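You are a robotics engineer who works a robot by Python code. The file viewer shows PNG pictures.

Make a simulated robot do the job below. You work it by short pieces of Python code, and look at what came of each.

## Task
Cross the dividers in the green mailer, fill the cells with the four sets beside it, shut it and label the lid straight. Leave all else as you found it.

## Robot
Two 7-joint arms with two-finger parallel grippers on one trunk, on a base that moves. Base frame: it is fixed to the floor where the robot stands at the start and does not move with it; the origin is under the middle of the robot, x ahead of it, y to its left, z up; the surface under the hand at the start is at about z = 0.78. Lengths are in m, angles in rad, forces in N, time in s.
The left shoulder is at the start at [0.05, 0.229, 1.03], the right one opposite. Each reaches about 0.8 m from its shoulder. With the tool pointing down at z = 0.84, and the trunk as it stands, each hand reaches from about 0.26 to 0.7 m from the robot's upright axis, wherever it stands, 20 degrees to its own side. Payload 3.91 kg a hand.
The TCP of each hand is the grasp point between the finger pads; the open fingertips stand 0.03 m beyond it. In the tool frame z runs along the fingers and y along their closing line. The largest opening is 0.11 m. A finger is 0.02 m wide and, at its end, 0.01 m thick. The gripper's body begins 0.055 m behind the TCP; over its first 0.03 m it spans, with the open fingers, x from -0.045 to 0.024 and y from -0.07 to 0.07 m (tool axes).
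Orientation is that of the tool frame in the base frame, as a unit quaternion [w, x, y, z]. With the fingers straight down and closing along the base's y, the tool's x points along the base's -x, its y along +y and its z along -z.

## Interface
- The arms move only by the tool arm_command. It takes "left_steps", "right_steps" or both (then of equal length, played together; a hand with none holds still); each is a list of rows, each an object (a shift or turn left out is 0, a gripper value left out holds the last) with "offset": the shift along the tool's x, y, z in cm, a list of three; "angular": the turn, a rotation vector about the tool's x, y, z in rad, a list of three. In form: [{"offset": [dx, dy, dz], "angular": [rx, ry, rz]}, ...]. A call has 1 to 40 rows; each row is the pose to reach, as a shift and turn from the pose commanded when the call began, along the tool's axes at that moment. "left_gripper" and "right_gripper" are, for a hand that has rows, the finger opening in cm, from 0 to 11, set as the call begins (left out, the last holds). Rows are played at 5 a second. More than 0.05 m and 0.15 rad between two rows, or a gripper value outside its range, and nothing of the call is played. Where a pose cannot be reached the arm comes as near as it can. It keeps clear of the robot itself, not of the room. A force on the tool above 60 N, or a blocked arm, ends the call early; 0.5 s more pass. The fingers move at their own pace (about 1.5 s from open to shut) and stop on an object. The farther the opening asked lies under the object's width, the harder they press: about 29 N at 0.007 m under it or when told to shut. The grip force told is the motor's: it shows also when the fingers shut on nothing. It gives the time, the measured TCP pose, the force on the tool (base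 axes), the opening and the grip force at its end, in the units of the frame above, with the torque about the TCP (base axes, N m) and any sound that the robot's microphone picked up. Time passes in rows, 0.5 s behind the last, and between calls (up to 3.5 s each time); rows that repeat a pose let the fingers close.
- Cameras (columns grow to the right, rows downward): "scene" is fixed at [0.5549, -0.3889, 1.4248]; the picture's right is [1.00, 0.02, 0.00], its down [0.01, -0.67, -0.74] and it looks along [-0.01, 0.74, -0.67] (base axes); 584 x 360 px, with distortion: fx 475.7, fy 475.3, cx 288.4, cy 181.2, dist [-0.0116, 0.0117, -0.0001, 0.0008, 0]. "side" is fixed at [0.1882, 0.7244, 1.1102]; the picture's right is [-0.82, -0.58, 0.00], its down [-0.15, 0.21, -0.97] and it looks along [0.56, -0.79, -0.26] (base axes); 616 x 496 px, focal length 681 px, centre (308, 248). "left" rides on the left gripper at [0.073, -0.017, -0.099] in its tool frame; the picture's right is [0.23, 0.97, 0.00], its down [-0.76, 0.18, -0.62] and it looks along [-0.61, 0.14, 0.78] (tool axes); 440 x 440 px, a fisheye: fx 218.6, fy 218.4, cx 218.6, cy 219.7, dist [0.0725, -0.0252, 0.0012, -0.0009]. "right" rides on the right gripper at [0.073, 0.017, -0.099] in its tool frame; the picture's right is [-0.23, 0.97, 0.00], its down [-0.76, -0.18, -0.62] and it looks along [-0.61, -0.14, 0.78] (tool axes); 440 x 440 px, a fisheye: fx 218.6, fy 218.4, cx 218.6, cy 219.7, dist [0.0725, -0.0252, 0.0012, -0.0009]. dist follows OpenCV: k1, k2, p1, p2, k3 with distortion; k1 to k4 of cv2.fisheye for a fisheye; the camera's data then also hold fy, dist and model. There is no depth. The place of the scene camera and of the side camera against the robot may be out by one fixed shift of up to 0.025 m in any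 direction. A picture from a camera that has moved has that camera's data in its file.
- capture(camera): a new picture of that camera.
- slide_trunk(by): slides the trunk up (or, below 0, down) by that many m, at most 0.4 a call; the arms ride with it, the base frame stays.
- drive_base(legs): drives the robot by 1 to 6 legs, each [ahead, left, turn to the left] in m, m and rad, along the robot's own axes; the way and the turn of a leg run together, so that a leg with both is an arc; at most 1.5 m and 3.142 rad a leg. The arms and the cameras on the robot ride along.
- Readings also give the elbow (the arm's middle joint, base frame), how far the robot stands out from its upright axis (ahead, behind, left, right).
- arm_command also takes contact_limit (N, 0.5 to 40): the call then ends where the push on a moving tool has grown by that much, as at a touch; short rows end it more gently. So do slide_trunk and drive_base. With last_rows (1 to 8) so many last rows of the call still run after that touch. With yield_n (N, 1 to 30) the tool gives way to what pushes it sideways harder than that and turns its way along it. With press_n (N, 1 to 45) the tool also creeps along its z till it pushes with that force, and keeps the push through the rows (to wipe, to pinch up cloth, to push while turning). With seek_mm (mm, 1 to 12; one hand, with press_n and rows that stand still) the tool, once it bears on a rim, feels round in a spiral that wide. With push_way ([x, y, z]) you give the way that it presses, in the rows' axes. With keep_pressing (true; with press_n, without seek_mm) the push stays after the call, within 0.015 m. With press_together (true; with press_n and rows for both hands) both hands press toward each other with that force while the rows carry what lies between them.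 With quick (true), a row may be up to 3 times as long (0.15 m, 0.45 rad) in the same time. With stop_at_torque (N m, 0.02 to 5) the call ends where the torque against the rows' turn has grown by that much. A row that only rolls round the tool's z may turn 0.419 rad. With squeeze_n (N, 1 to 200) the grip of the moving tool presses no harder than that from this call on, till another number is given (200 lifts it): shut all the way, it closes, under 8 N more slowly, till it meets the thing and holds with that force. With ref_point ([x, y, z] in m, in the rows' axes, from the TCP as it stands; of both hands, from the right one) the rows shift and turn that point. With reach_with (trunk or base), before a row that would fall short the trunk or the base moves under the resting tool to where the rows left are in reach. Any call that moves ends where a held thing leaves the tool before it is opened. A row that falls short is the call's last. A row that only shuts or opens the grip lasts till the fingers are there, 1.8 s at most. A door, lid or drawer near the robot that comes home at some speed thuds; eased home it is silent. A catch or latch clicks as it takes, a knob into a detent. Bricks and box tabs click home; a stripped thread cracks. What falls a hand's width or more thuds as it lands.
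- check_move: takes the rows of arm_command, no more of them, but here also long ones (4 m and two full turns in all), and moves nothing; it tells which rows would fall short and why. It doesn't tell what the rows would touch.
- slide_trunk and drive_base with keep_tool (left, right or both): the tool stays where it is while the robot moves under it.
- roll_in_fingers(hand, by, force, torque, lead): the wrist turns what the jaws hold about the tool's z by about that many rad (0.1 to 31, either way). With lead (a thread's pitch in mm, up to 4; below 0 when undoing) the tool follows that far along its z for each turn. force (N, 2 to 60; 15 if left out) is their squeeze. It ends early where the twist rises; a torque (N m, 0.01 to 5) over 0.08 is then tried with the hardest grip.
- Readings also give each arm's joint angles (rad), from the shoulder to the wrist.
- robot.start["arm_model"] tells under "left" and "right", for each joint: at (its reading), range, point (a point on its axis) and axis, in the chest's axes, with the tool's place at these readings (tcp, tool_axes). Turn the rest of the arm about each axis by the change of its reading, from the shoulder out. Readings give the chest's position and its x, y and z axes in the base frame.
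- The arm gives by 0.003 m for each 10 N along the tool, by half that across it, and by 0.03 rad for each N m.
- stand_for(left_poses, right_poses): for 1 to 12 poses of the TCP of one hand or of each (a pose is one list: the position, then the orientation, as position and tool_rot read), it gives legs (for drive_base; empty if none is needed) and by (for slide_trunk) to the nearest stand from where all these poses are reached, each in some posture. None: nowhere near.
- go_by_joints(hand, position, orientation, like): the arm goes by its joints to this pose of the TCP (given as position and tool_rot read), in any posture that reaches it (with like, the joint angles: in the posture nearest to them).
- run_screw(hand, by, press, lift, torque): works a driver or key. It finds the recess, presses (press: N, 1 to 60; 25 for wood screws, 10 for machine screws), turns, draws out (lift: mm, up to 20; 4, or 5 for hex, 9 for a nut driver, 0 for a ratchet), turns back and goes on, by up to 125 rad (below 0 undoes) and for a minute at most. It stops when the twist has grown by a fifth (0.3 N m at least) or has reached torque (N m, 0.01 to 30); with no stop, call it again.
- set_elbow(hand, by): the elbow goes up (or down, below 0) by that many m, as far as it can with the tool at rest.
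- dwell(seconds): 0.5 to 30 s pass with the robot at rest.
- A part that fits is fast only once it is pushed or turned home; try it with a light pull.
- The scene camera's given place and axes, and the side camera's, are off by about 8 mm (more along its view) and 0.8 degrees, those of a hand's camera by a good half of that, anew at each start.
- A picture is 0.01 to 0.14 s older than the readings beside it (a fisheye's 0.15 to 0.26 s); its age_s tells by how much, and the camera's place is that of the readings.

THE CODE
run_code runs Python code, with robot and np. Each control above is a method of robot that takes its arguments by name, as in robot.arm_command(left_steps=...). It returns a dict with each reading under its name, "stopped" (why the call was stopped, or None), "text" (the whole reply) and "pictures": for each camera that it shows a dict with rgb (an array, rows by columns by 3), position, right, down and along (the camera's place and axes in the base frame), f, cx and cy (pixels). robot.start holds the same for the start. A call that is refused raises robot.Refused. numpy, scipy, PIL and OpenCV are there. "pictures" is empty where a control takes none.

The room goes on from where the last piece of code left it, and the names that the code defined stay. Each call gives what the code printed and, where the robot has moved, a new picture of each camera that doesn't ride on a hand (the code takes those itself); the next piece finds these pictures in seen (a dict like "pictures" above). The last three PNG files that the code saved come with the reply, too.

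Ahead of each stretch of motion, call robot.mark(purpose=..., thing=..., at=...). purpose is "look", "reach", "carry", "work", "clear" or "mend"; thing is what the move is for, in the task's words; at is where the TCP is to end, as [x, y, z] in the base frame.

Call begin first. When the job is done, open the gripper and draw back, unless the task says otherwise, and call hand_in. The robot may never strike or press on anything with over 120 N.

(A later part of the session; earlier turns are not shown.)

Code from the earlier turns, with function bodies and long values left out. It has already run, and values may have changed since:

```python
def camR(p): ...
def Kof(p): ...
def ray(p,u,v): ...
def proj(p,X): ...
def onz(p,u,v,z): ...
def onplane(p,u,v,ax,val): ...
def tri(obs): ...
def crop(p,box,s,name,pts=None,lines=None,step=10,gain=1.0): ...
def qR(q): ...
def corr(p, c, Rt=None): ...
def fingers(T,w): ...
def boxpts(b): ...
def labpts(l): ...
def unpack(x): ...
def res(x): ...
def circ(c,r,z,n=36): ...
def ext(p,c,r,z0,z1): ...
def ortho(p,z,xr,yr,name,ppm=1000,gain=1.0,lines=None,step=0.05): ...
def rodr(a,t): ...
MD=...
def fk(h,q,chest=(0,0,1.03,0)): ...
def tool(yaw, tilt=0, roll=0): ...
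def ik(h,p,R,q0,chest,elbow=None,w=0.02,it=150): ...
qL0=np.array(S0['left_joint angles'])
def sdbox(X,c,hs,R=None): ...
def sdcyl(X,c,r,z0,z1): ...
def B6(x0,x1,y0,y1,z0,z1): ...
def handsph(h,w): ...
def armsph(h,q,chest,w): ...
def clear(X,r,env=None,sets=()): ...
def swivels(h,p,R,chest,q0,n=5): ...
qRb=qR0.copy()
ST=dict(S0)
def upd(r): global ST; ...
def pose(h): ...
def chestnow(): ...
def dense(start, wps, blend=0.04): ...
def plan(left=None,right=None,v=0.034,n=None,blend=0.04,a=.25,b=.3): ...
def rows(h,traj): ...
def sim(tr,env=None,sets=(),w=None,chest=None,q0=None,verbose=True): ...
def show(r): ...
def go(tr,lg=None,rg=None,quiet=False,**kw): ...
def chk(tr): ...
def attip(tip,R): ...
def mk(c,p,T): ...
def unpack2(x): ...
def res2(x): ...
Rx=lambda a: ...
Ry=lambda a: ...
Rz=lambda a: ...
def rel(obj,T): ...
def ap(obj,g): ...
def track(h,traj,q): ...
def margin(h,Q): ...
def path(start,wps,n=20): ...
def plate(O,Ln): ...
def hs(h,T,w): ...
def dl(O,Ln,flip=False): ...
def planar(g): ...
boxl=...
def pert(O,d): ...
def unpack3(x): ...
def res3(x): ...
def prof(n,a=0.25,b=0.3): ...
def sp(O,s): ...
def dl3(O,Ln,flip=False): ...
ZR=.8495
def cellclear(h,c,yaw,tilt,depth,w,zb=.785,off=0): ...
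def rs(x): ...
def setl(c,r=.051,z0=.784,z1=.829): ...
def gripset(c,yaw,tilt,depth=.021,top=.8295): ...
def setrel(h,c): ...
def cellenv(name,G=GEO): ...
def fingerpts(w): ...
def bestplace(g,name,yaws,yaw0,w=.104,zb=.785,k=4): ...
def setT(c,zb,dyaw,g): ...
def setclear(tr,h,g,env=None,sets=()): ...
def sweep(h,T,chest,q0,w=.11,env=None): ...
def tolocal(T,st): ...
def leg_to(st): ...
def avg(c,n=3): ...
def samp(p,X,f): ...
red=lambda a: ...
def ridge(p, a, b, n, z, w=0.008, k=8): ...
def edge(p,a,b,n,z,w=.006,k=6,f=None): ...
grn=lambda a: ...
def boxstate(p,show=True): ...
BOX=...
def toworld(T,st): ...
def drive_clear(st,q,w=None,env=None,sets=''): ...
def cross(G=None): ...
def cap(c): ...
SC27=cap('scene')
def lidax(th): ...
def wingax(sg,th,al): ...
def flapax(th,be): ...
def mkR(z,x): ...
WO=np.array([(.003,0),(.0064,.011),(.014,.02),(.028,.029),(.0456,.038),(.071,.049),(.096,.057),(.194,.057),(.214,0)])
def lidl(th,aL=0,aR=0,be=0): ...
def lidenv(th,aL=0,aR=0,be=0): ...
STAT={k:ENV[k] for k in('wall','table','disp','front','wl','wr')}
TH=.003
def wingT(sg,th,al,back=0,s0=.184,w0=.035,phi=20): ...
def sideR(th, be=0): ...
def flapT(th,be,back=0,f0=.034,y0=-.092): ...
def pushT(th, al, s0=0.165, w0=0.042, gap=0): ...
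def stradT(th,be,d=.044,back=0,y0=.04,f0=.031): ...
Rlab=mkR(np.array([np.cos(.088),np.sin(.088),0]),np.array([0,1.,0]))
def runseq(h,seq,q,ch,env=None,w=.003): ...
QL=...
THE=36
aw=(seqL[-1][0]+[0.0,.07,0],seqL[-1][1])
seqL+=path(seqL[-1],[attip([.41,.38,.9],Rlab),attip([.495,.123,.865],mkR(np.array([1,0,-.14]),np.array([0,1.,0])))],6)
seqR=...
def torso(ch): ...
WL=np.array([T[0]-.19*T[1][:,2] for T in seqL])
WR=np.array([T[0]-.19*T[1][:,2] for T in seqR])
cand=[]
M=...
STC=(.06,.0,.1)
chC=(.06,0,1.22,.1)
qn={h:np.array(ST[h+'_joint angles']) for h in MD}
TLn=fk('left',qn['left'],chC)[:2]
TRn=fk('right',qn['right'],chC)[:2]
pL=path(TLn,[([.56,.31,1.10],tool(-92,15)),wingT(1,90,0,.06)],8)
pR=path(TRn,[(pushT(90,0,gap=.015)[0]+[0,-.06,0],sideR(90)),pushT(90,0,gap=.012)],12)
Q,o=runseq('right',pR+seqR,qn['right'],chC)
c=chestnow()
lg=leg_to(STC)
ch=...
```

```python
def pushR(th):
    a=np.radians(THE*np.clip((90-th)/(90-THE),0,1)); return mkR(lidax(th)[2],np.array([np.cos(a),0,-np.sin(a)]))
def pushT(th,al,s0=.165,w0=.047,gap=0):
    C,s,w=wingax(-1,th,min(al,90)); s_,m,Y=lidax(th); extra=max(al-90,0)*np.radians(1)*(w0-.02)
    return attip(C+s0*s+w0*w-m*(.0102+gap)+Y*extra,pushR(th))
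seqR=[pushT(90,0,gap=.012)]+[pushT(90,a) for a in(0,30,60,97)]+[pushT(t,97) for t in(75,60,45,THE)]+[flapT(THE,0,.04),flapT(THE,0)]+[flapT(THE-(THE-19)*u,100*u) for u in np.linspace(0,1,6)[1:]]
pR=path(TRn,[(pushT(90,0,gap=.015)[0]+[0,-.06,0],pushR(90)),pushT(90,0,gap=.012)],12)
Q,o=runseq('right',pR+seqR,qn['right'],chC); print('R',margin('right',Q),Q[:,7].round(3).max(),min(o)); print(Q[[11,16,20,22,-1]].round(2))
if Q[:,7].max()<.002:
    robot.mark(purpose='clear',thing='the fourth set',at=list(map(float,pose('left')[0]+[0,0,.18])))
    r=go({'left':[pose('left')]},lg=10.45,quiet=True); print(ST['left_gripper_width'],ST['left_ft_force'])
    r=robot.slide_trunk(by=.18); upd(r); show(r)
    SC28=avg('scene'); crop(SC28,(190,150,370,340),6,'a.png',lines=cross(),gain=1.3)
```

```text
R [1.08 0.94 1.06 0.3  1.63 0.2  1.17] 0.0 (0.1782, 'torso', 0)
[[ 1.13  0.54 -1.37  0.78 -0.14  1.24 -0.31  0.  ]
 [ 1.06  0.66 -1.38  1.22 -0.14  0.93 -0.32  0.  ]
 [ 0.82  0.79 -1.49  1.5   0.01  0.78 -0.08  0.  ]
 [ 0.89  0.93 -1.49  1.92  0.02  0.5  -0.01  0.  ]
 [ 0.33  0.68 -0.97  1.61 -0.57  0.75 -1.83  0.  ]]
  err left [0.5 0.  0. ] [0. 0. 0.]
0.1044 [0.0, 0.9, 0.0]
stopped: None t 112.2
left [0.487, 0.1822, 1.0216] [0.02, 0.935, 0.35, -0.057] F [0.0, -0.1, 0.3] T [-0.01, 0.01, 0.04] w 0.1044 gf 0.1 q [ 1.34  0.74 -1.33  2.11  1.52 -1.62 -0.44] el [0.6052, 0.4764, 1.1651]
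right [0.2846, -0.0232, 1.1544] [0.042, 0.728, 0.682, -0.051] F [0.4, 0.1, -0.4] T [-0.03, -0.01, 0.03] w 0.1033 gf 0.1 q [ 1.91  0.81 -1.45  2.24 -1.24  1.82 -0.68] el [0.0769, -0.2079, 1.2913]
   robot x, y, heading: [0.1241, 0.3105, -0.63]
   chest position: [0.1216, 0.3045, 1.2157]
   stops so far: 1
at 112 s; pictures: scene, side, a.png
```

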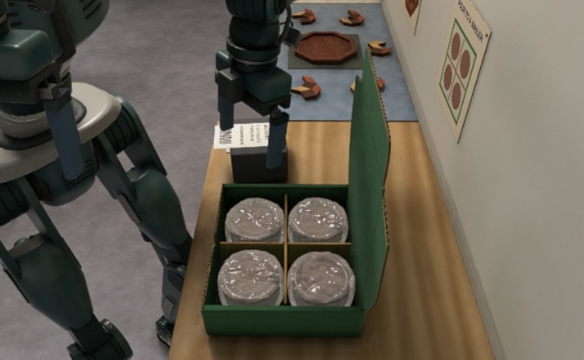

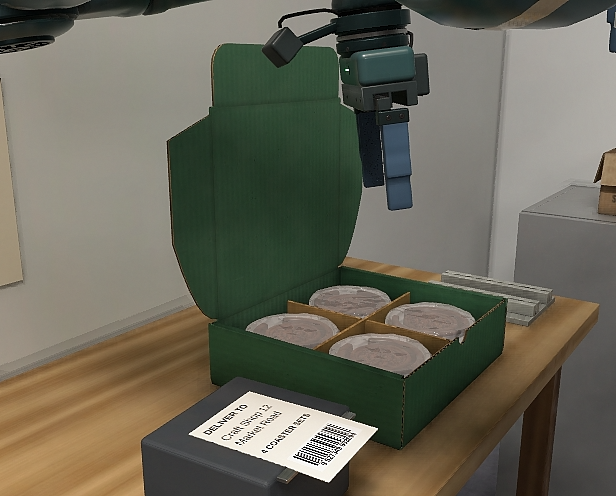

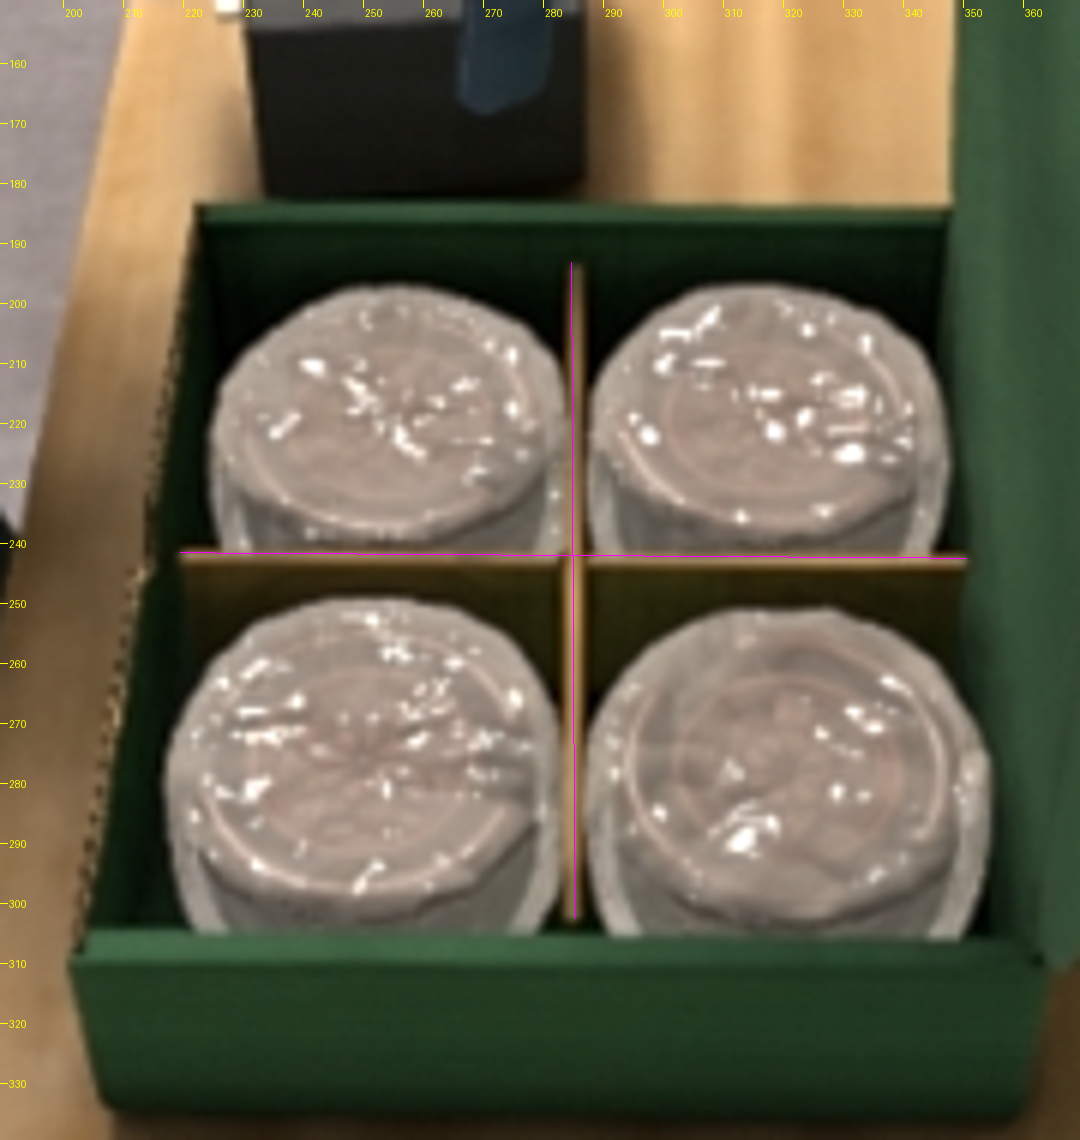

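```python
L28=avg('left'); ortho(L28,.843,(.40,.67),(-.03,.28),'a.png',ppm=4000,gain=1.3,lines=cross()+boxl(BOX,s=.0098)[:2],step=.02)
robot.mark(purpose='reach',thing="the mailer's lid",at=list(map(float,TLn[0])))
r=robot.drive_base(legs=[leg_to(STC)]); upd(r); show(r); print(chestnow())
L29=avg('left'); SD29=avg('side'); SC29=avg('scene')
crop(SD29,(150,20,520,460),3.1,'b.png',gain=1.3,lines=lidl(90)+boxl(BOX,s=.0098)[:2],step=20)
```

```text
cam-tcp left [ 0.6 -0.7 -0.2]
  cam-tcp left [ 0.6 -0.7 -0.2]
  cam-tcp left [ 0.6 -0.7 -0.2]
stopped: None t 115.7
left [0.4141, 0.1491, 1.0219] [0.039, 0.752, 0.657, -0.045] F [0.1, -0.5, -0.4] T [0.0, 0.0, -0.02] w 0.1044 gf 0.2 q [ 1.34  0.74 -1.33  2.11  1.52 -1.62 -0.44] el [0.3052, 0.4465, 1.1664]
right [0.3979, -0.1389, 1.1536] [0.058, 0.44, 0.895, -0.034] F [0.0, -0.5, 0.3] T [-0.02, -0.04, -0.01] w 0.1033 gf 0.1 q [ 1.91  0.81 -1.45  2.24 -1.24  1.82 -0.68] el [0.3601, -0.4132, 1.294]
   robot x, y, heading: [0.0595, 0.002, 0.086]
   chest position: [0.0591, 0.0014, 1.2157]
   stops so far: 1
(0.0591, 0.0014, 1.2157, 0.08791654647442015)
  cam-tcp left [1.6 1.3 0.5]
  cam-tcp left [1.6 1.3 0.5]
  cam-tcp left [1.6 1.3 0.5]
at 116 s; pictures: scene, side, a.png, b.png
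```

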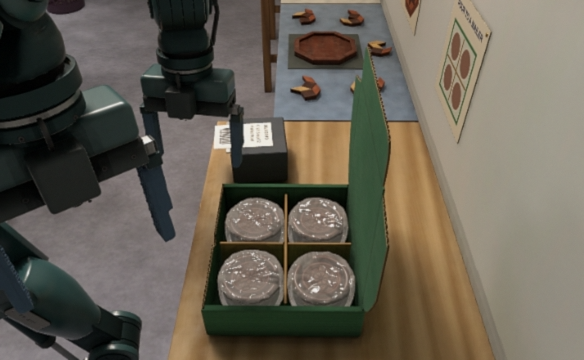

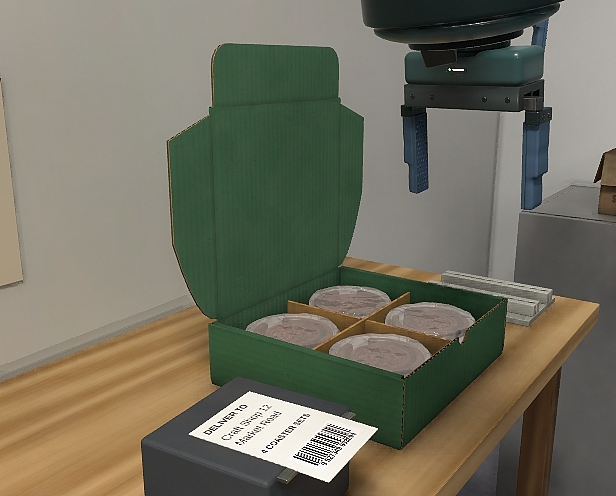

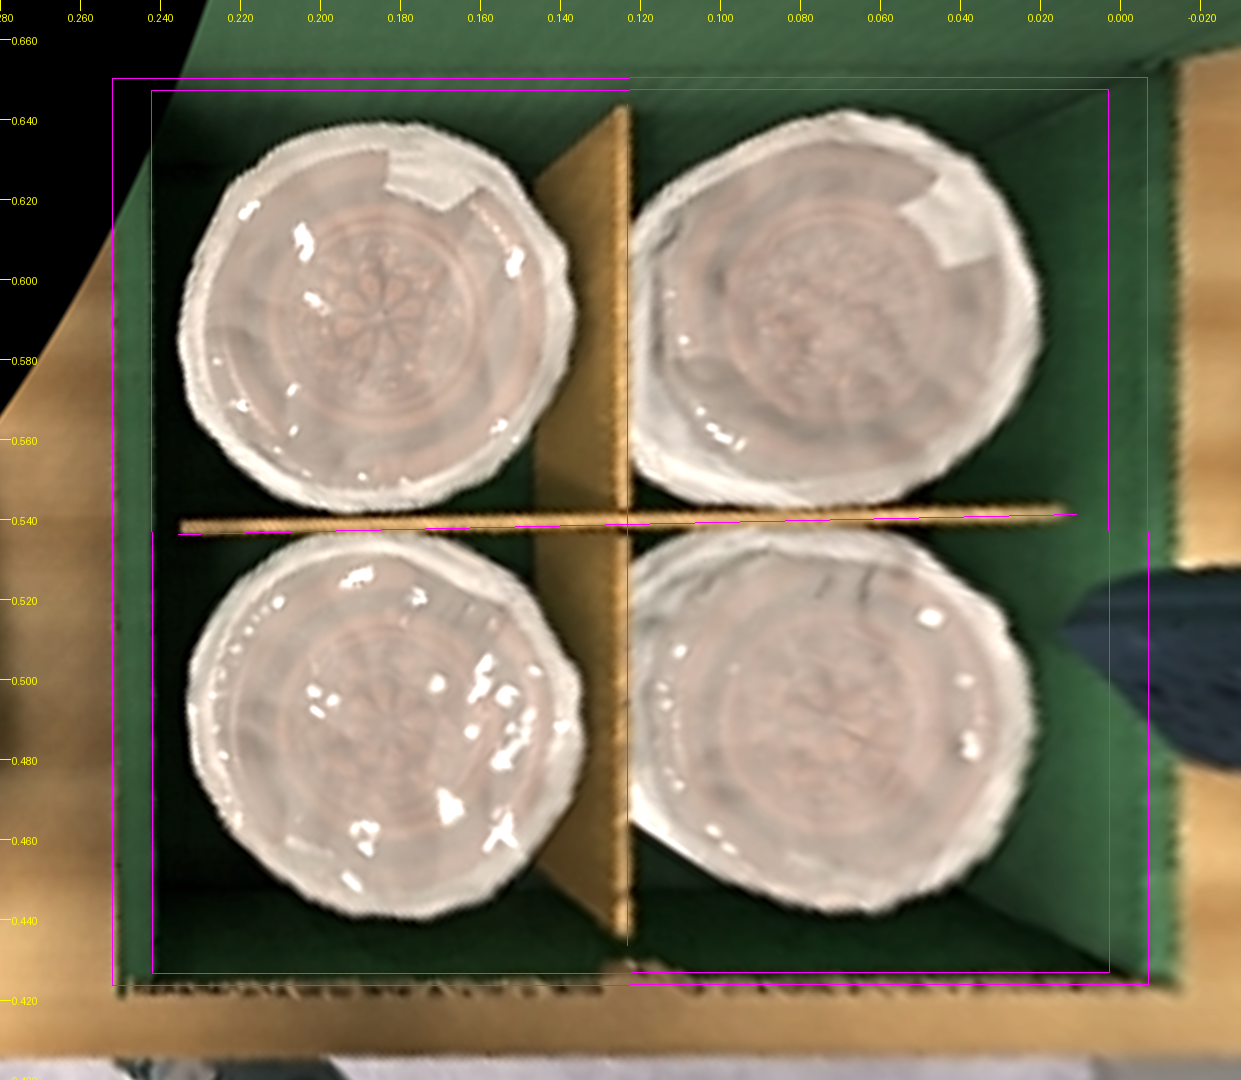

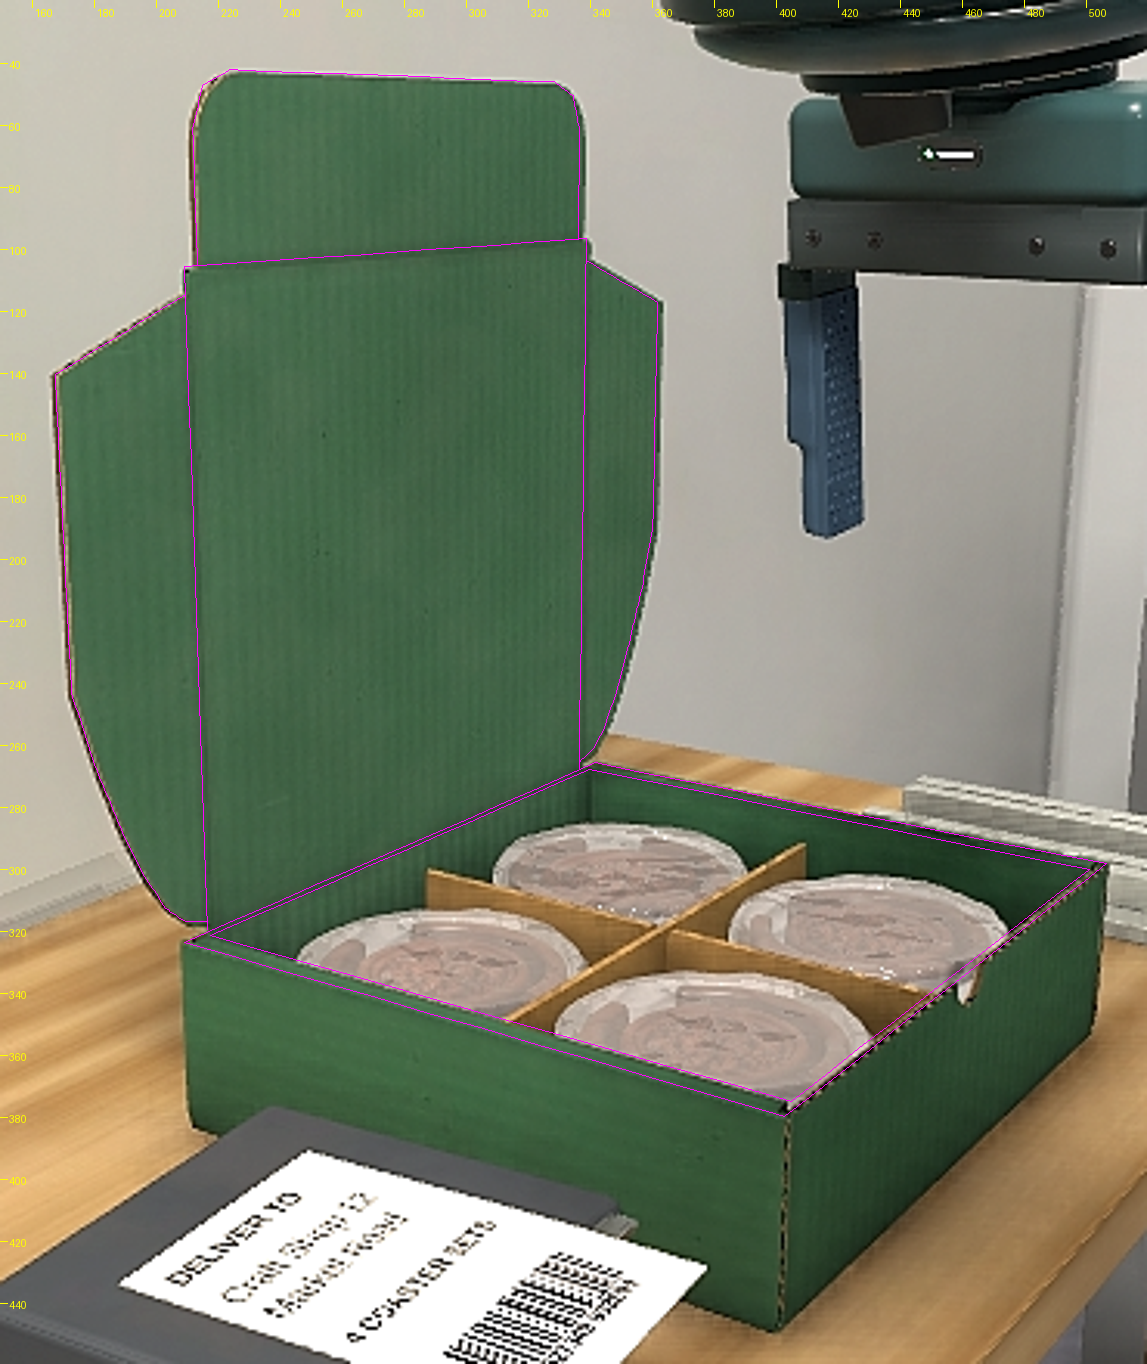

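```python
gL=wingT(1,90,0); gR=pushT(90,0,gap=.008)
tr=plan(left=[([.565,.315,1.115],tool(-92,16),.05),(*wingT(1,90,0,.062),.025),gL],right=[(gR[0]+[.004,-.075,.0],gR[1],.05),gR],v=.034)
E={**STAT,**lidenv(90)}
q=sim(tr,env=E,w={'left':.025,'right':0.}); c=chk(tr)
for h,w in(('left',.025),('right',0.)):
    Q=track(h,tr[h],np.array(ST[h+'_joint angles'])); print(h,[clear(*armsph(h,qq[:7],chestnow(),w),env=E)[0] for qq in Q],margin(h,Q))
```

```text
n 33 clear {'left': (0.0095, 'wingL', 1, 27), 'right': (0.0067, 'wingR', 31, 32)} arms (0.1647, 0) ikerr {'left': 0.0001, 'right': 0.0001} {'left': array([ 1.47,  0.51, -1.22,  0.84,  1.64, -1.66, -1.32]), 'right': array([ 1.13,  0.53, -1.36,  0.8 , -0.16,  1.23, -0.29])}
every row is in reach
left [0.1435, 0.1447, 0.1468, 0.1498, 0.1528, 0.1517, 0.1438, 0.1346, 0.1246, 0.1148, 0.1053, 0.0968, 0.0882, 0.082, 0.0785, 0.078, 0.0803, 0.0758, 0.0663, 0.0567, 0.0471, 0.0387, 0.0348, 0.0317, 0.0265, 0.0194, 0.0125, 0.0095, 0.0095, 0.0095, 0.0095, 0.0095, 0.0095] [1.4  0.91 1.24 0.4  1.16 0.24 1.66]
right [0.2483, 0.2454, 0.2407, 0.2344, 0.2258, 0.2153, 0.204, 0.1925, 0.1812, 0.1664, 0.1521, 0.14, 0.1328, 0.1279, 0.1245, 0.1219, 0.1127, 0.102, 0.0919, 0.0827, 0.0748, 0.0688, 0.0646, 0.0637, 0.0629, 0.0598, 0.0488, 0.0346, 0.0207, 0.0111, 0.0072, 0.0068, 0.0067] [1.06 0.94 1.06 0.28 1.63 0.19 2.31]
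at 116 s; pictures: scene, side
```

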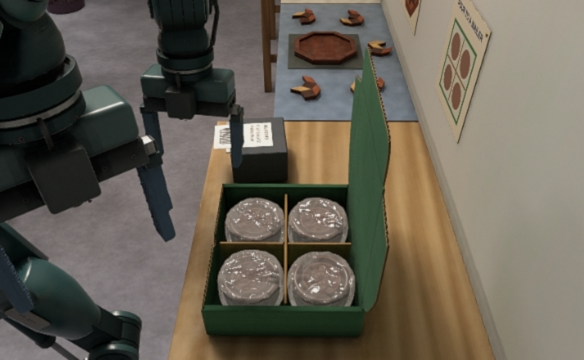

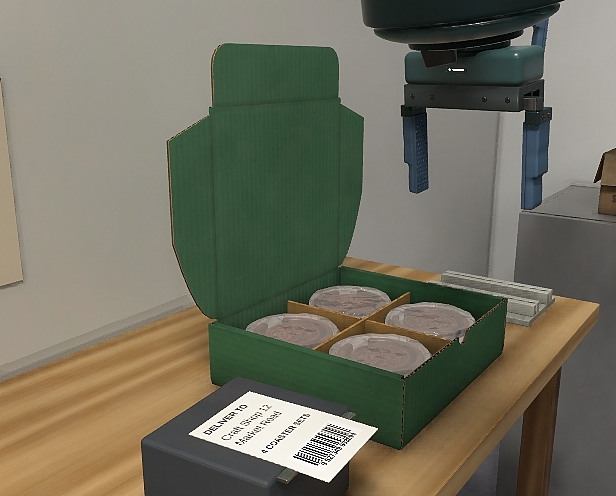

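```python
print(len(tr['left']), tr['left'][-1][0], tr['right'][-1][0])
print(pose('left')[0],pose('right')[0])
p=cap('scene'); crop(p,(0,0,584,360),2,'a.png',lines=lidl(90,0,0,0))
p2=cap('side'); crop(p2,(0,0,616,496),1.6,'b.png',lines=lidl(90,0,0,0))
```

```text
33 [0.6493 0.2849 1.0613] [ 0.669 -0.07   1.015]
[0.4141 0.1491 1.0219] [ 0.3979 -0.1389  1.1536]
at 116 s; pictures: a.png, b.png
```

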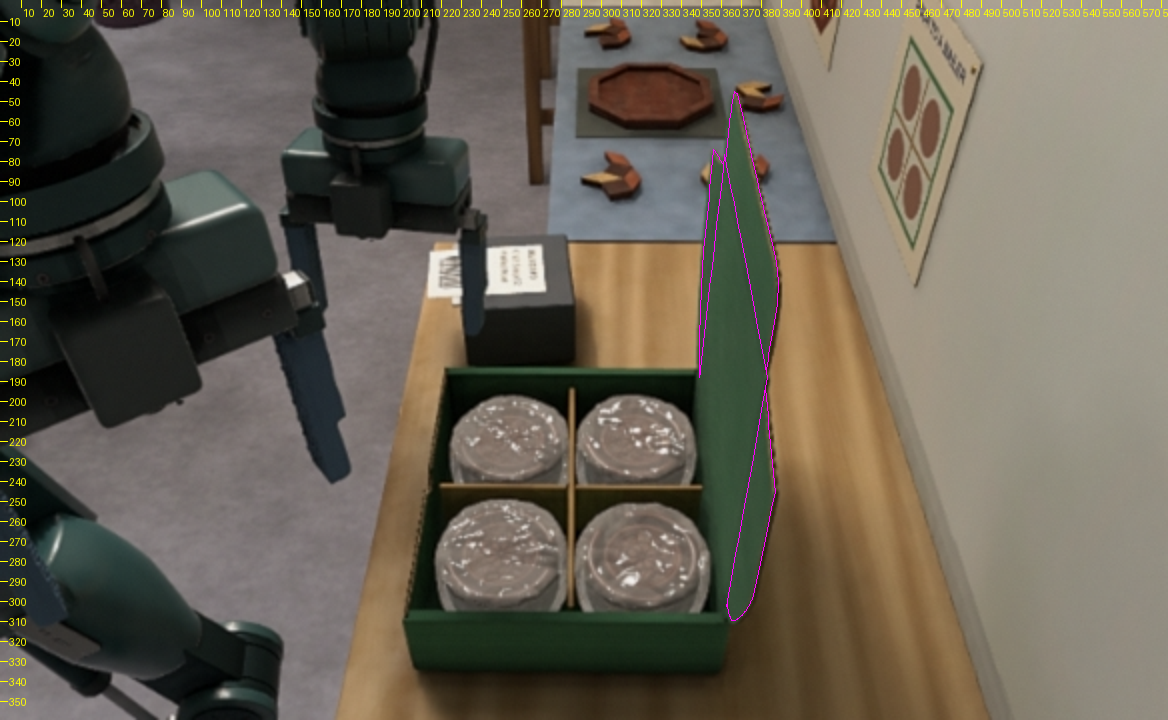

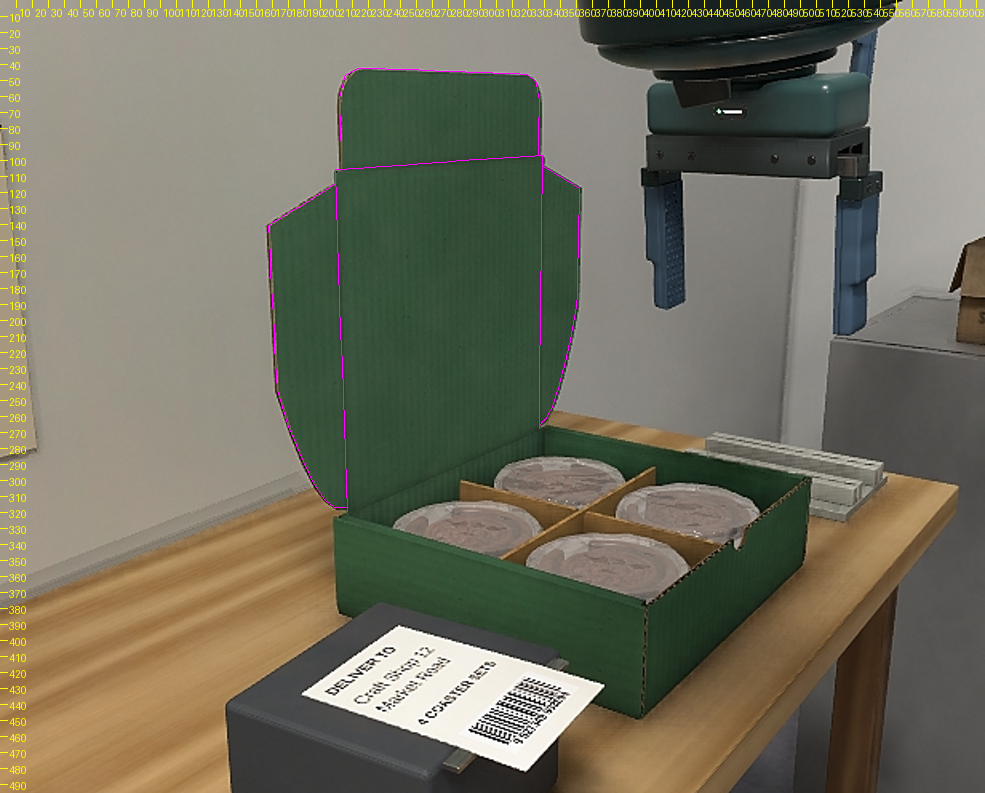

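```python
robot.mark(purpose='reach',thing='side wings of the mailer lid',at=list(map(float,tr['left'][-1][0])))
r=go(tr,lg=2.5,rg=0)
p=cap('scene'); p2=cap('side'); pl=cap('left')
crop(p,(200,0,584,360),2.4,'a.png',lines=lidl(90,0,0,0))
crop(p2,(60,0,500,420),2,'b.png',lines=lidl(90,0,0,0))
crop(pl,(0,0,440,440),2,'c.png',lines=lidl(90,0,0,0),step=20)
```

```text
stopped: None t 122.7
left [0.6495, 0.2854, 1.0603] [0.125, 0.695, 0.697, -0.123] F [-0.3, 0.5, 0.0] T [-0.01, 0.02, 0.02] w 0.0253 gf 0.0 q [ 1.47  0.51 -1.22  0.84  1.64 -1.66 -1.32] el [0.3561, 0.3936, 1.1951]
right [0.6672, -0.0702, 1.0166] [-0.707, 0.707, 0.001, 0.0] F [-0.2, 0.9, 0.4] T [-0.01, 0.0, 0.0] w 0.0 gf 23.0 q [ 1.12  0.54 -1.34  0.82 -0.18  1.23 -0.28] el [0.3932, -0.3435, 1.0988]
   left joints allow a turn about the tool's z of: [1.571, -4.363]
   right joints allow a turn about the tool's z of: [3.491, -2.967]
   robot x, y, heading: [0.0595, 0.0017, 0.086]
   chest position: [0.0594, 0.0017, 1.2157]
   stops so far: 1
  err left [ 0.2  0.5 -1. ] [-0.2  -0.13  0.19]
  err right [-1.8 -0.2  1.6] [-0.   -0.08  0.08]
  cam-tcp left [-0.1  0.2  0.7]
at 123 s; pictures: scene, side, a.png, b.png, c.png
```

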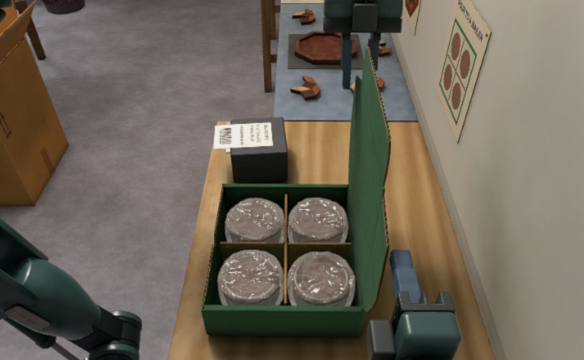

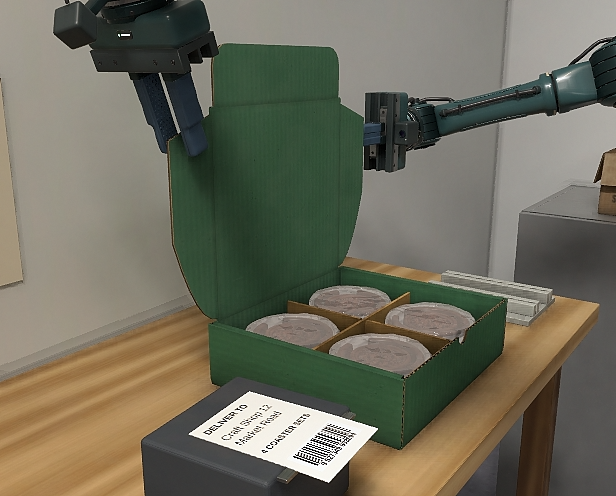

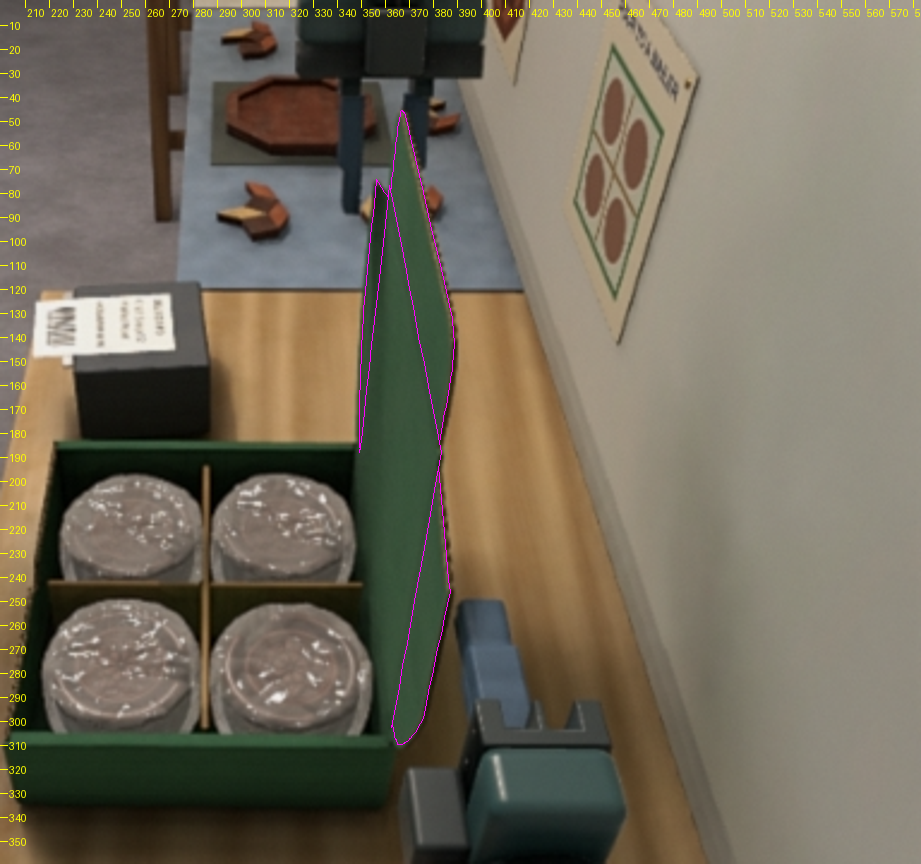

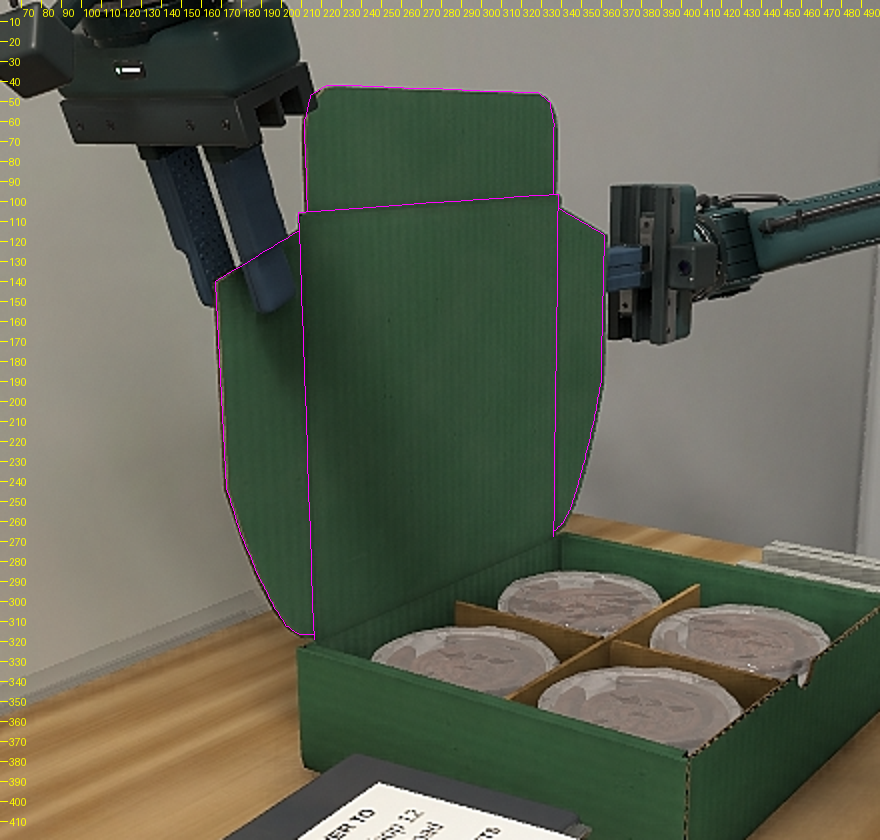

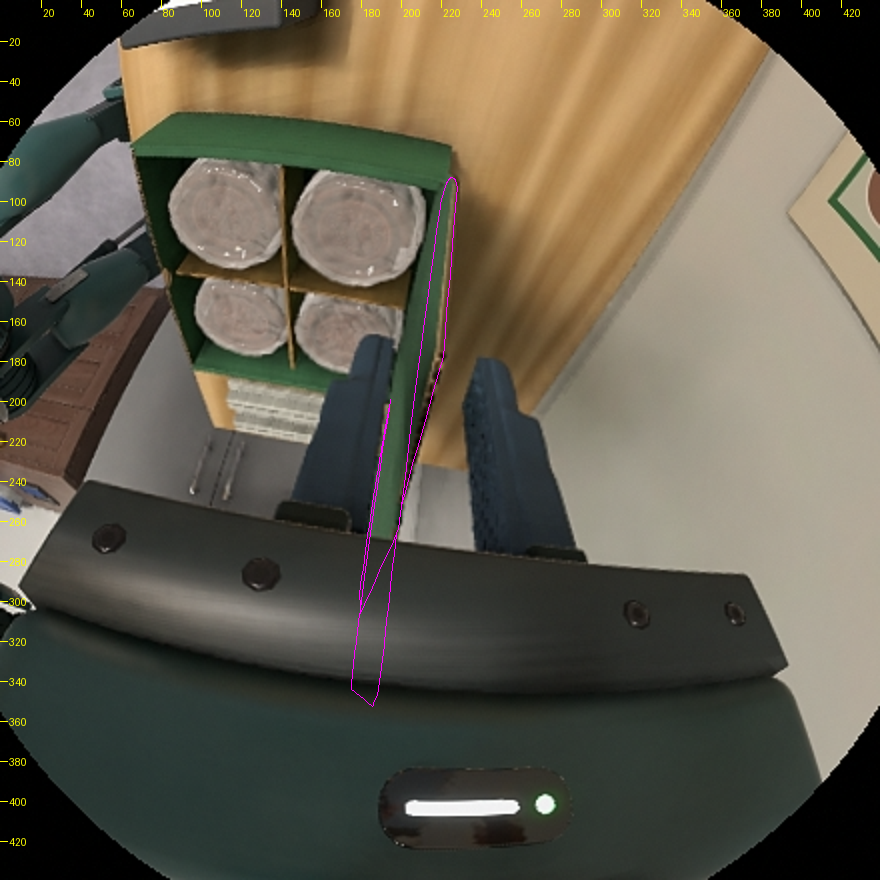

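```python
robot.mark(purpose='reach',thing='left wing of the mailer lid',at=list(map(float,pose('left')[0])))
r=go({'left':[pose('left')]},lg=0,squeeze_n=10)
n=16
us=prof(n,.25,.3)
trf={'left':[wingT(1,90,96*u) for u in us],'right':[pushT(90,96*u,gap=.008*max(0,1-u*8)) for u in us]}
print(chk(trf))
pl=cap('left'); crop(pl,(120,100,320,300),4,'c.png',lines=lidl(90,0,0,0),step=20)
```

```text
stopped: None t 124.2
left [0.6495, 0.2855, 1.0603] [0.125, 0.695, 0.697, -0.123] F [-0.1, 0.2, 0.1] T [-0.02, 0.02, 0.02] w 0.002 gf 28.7 q [ 1.47  0.51 -1.22  0.84  1.64 -1.66 -1.32] el [0.3561, 0.3936, 1.1951]
right [0.6672, -0.0703, 1.0167] [-0.707, 0.708, 0.001, 0.001] F [0.7, -1.2, 0.3] T [0.01, 0.0, -0.03] w 0.0 gf 23.4 q [ 1.12  0.54 -1.34  0.82 -0.18  1.23 -0.28] el [0.3932, -0.3435, 1.0988]
   left joints allow a turn about the tool's z of: [1.571, -4.363]
   robot x, y, heading: [0.0595, 0.0017, 0.086]
   chest position: [0.0593, 0.0017, 1.2157]
   stops so far: 1
  err left [0.  0.1 0. ] [0. 0. 0.]
every row is in reach
{'stopped': None, 'text': 'every row is in reach', 'every row is in reach': '', 'pictures': {}}
  cam-tcp left [-0.2  0.2  0.7]
at 124 s; pictures: scene, side, c.png
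```

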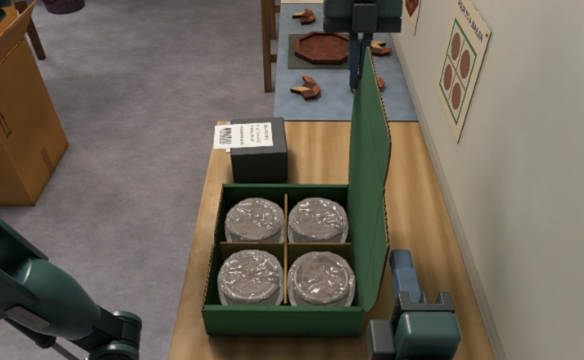

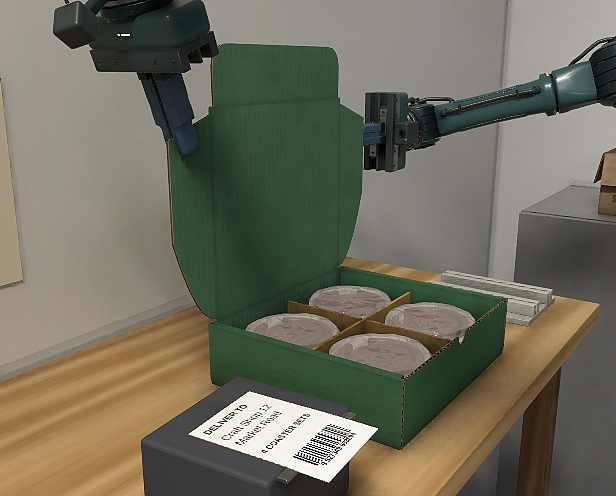

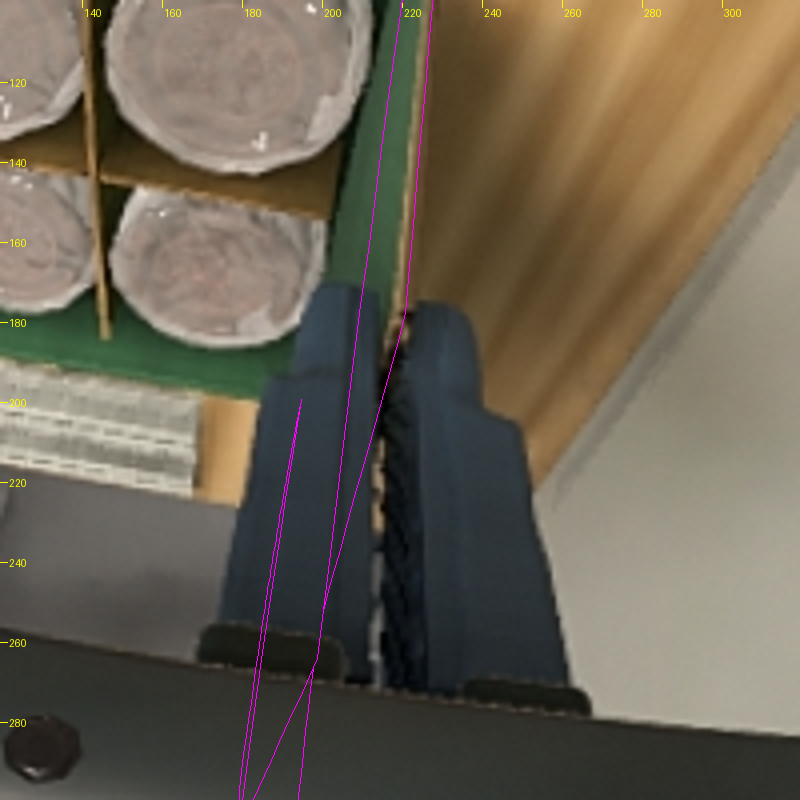

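```python
def wingM(sg,th,al,back=0):
    p,R=wingT(sg,th,al,back); s,m,Y=lidax(th); a=np.radians(al); n=-np.sin(a)*sg*Y+np.cos(a)*m
    return p+(m-n)*TH/2,R
d0=pose('left')[0]-wingM(1,90,0)[0]; print(d0*1000)
trf={'left':[(wingM(1,90,96*u)[0]+d0*(1-u*.5),wingM(1,90,96*u)[1]) for u in us],'right':[pushT(90,96*u,gap=.008*max(0,1-u*8)) for u in us]}
robot.mark(purpose='work',thing='fold the side wings of the mailer lid in',at=list(map(float,trf['left'][-1][0])))
r=go(trf)
p=cap('scene'); p2=cap('side'); pl=cap('left'); pr=cap('right')
crop(p,(180,0,480,360),2.6,'a.png',lines=lidl(90,96,96,0))
crop(p2,(100,0,540,460),2,'b.png',lines=lidl(90,96,96,0))
crop(pl,(0,0,440,440),2,'c.png',lines=lidl(90,96,96,0),step=20)
```

```text
[ 0.2     0.5814 -0.9511]
stopped: None t 128.1
left [0.6044, 0.2366, 1.0609] [0.172, -0.048, 0.984, 0.01] F [-1.3, -0.2, -0.8] T [-0.01, -0.04, -0.17] w 0.0029 gf 8.5 q [ 1.42  0.67 -1.28  1.61  1.18 -1.55  0.89] el [0.3258, 0.4321, 1.1842]
right [0.6166, -0.0194, 1.0143] [0.707, -0.707, -0.001, -0.001] F [1.9, -1.9, 0.1] T [0.0, -0.04, -0.02] w 0.0 gf 22.6 q [ 1.04  0.63 -1.33  1.19 -0.2   0.95 -0.28] el [0.3714, -0.3686, 1.0906]
   left joints allow a turn about the tool's z of: [3.84, -2.443]
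   right joints allow a turn about the tool's z of: [3.84, -3.142]
   robot x, y, heading: [0.0595, 0.0017, 0.086]
   chest position: [0.0603, 0.0003, 1.2177]
   stops so far: 1
  err left [-0.3  1.   0.1] [ 0.16  0.18 -0.38]
  err right [ 2.6  0.8 -0.7] [ 0.   -0.16  0.  ]
  cam-tcp left [ 1.3 -1.3 -0.2]
  cam-tcp right [-0.3 -1.2  1.3]
at 128 s; pictures: scene, side, a.png, b.png, c.png
```

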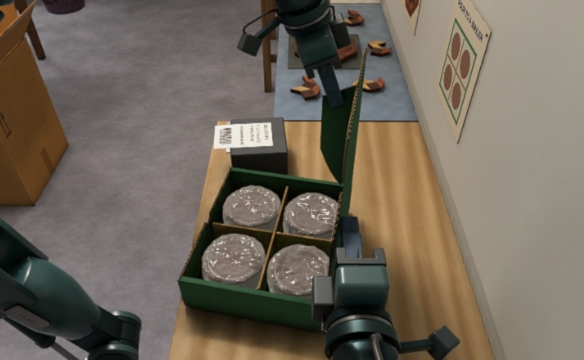

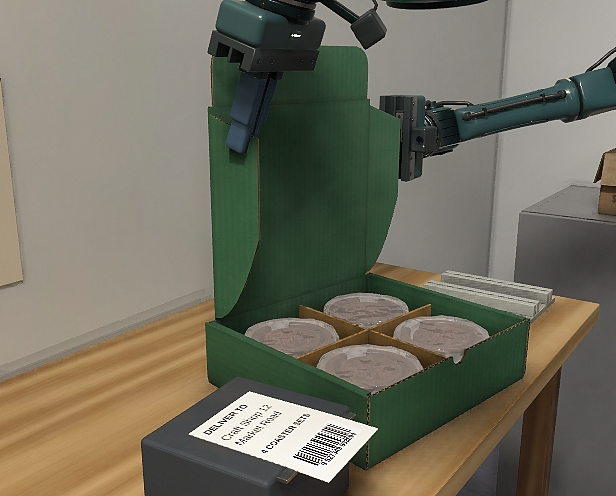

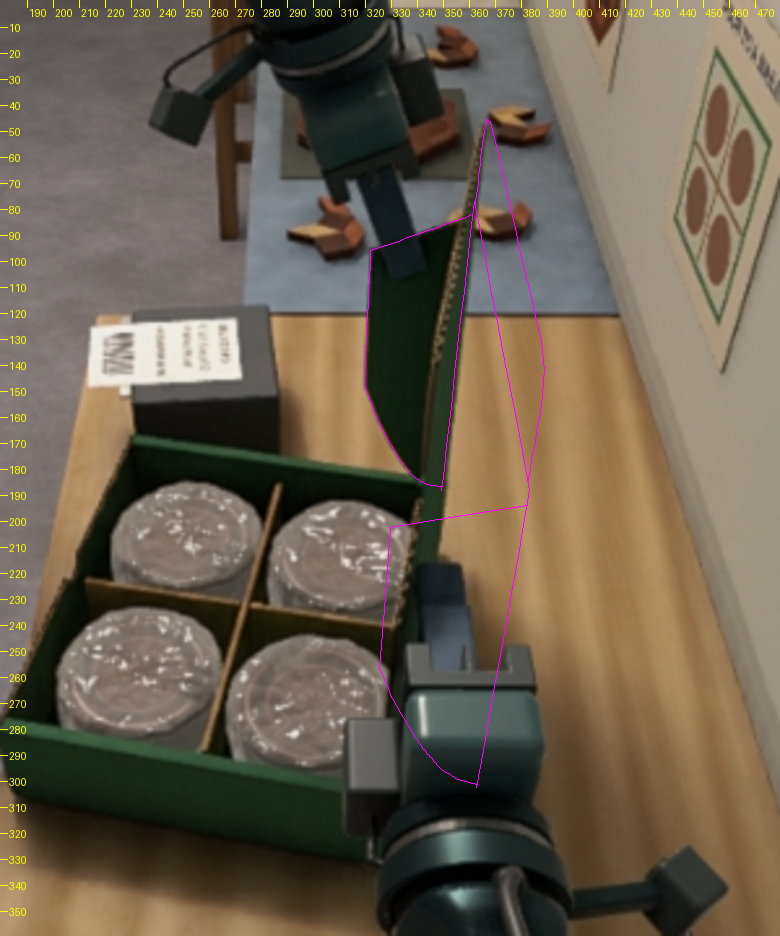

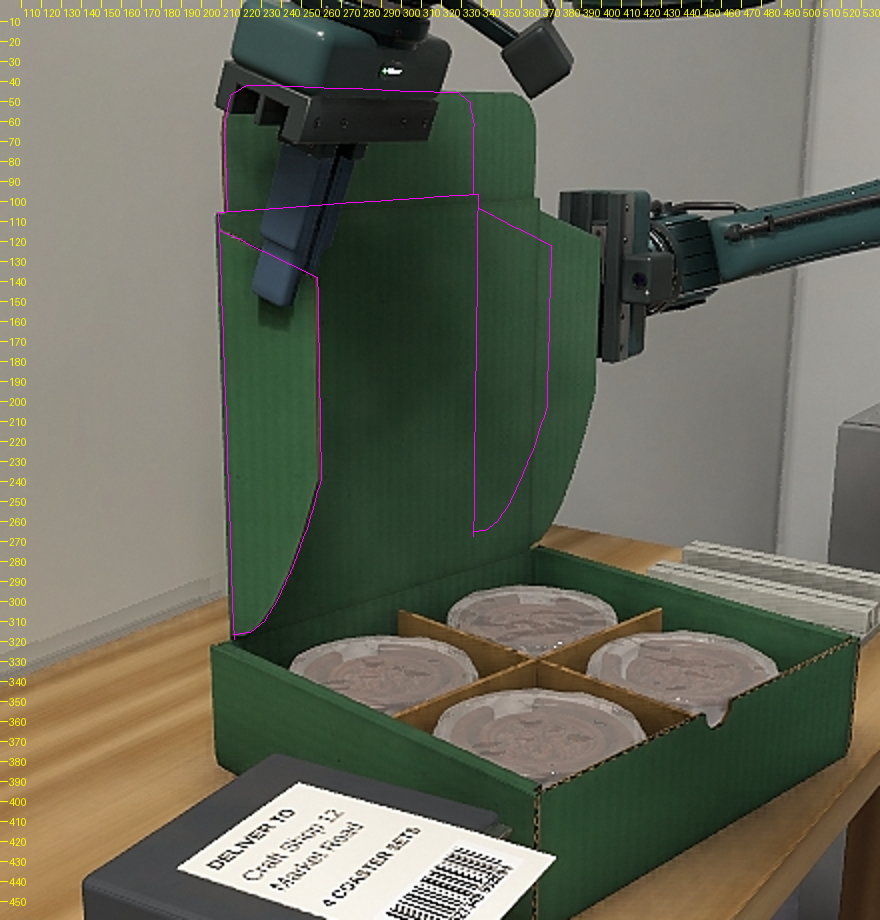

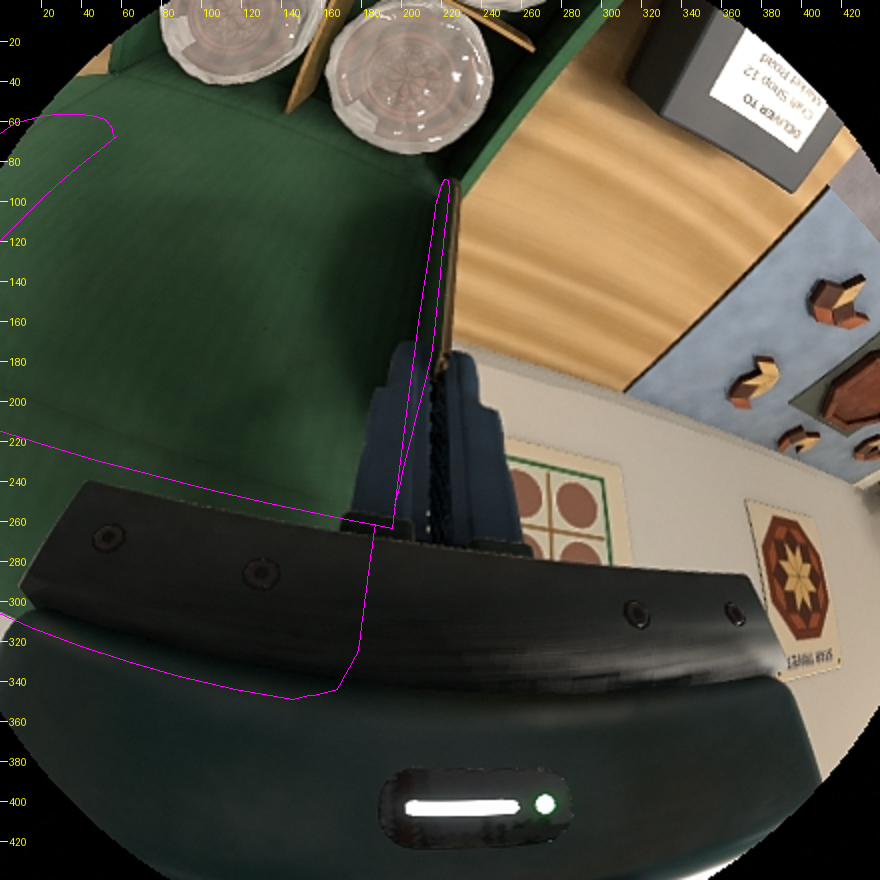

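```python
print(WO)
ps=avg('scene'); pd=avg('side')
ortho(ps,ZR,(.33,.72),(-.08,.36),'a.png',ppm=2200,gain=1.5)
ortho(pd,ZR,(.33,.72),(-.08,.36),'b.png',ppm=2200,gain=1.5)
crop(pr,(0,0,440,440),2,'c.png',step=20,gain=1.4)
print(r['text'])
```

```text
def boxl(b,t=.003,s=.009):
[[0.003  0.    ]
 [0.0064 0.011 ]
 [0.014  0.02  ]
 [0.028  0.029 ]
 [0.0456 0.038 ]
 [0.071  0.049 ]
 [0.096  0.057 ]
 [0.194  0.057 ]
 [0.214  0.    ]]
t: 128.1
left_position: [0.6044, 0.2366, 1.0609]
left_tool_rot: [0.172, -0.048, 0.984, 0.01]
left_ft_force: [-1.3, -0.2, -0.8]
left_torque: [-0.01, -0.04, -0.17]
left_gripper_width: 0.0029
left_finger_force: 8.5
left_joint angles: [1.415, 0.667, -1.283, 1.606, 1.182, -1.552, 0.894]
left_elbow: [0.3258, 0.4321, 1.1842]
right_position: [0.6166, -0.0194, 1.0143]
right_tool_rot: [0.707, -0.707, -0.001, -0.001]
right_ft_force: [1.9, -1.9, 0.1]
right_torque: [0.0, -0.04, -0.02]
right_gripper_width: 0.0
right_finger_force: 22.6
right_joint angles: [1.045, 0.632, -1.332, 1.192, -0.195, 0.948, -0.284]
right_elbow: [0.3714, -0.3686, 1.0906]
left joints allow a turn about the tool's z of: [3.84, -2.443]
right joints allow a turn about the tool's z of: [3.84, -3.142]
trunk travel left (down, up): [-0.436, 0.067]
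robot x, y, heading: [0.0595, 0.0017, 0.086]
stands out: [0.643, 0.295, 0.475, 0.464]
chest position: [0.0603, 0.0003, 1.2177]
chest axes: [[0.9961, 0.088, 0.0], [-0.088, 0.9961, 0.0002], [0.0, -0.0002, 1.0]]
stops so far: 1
at 128 s; pictures: a.png, b.png, c.png
```

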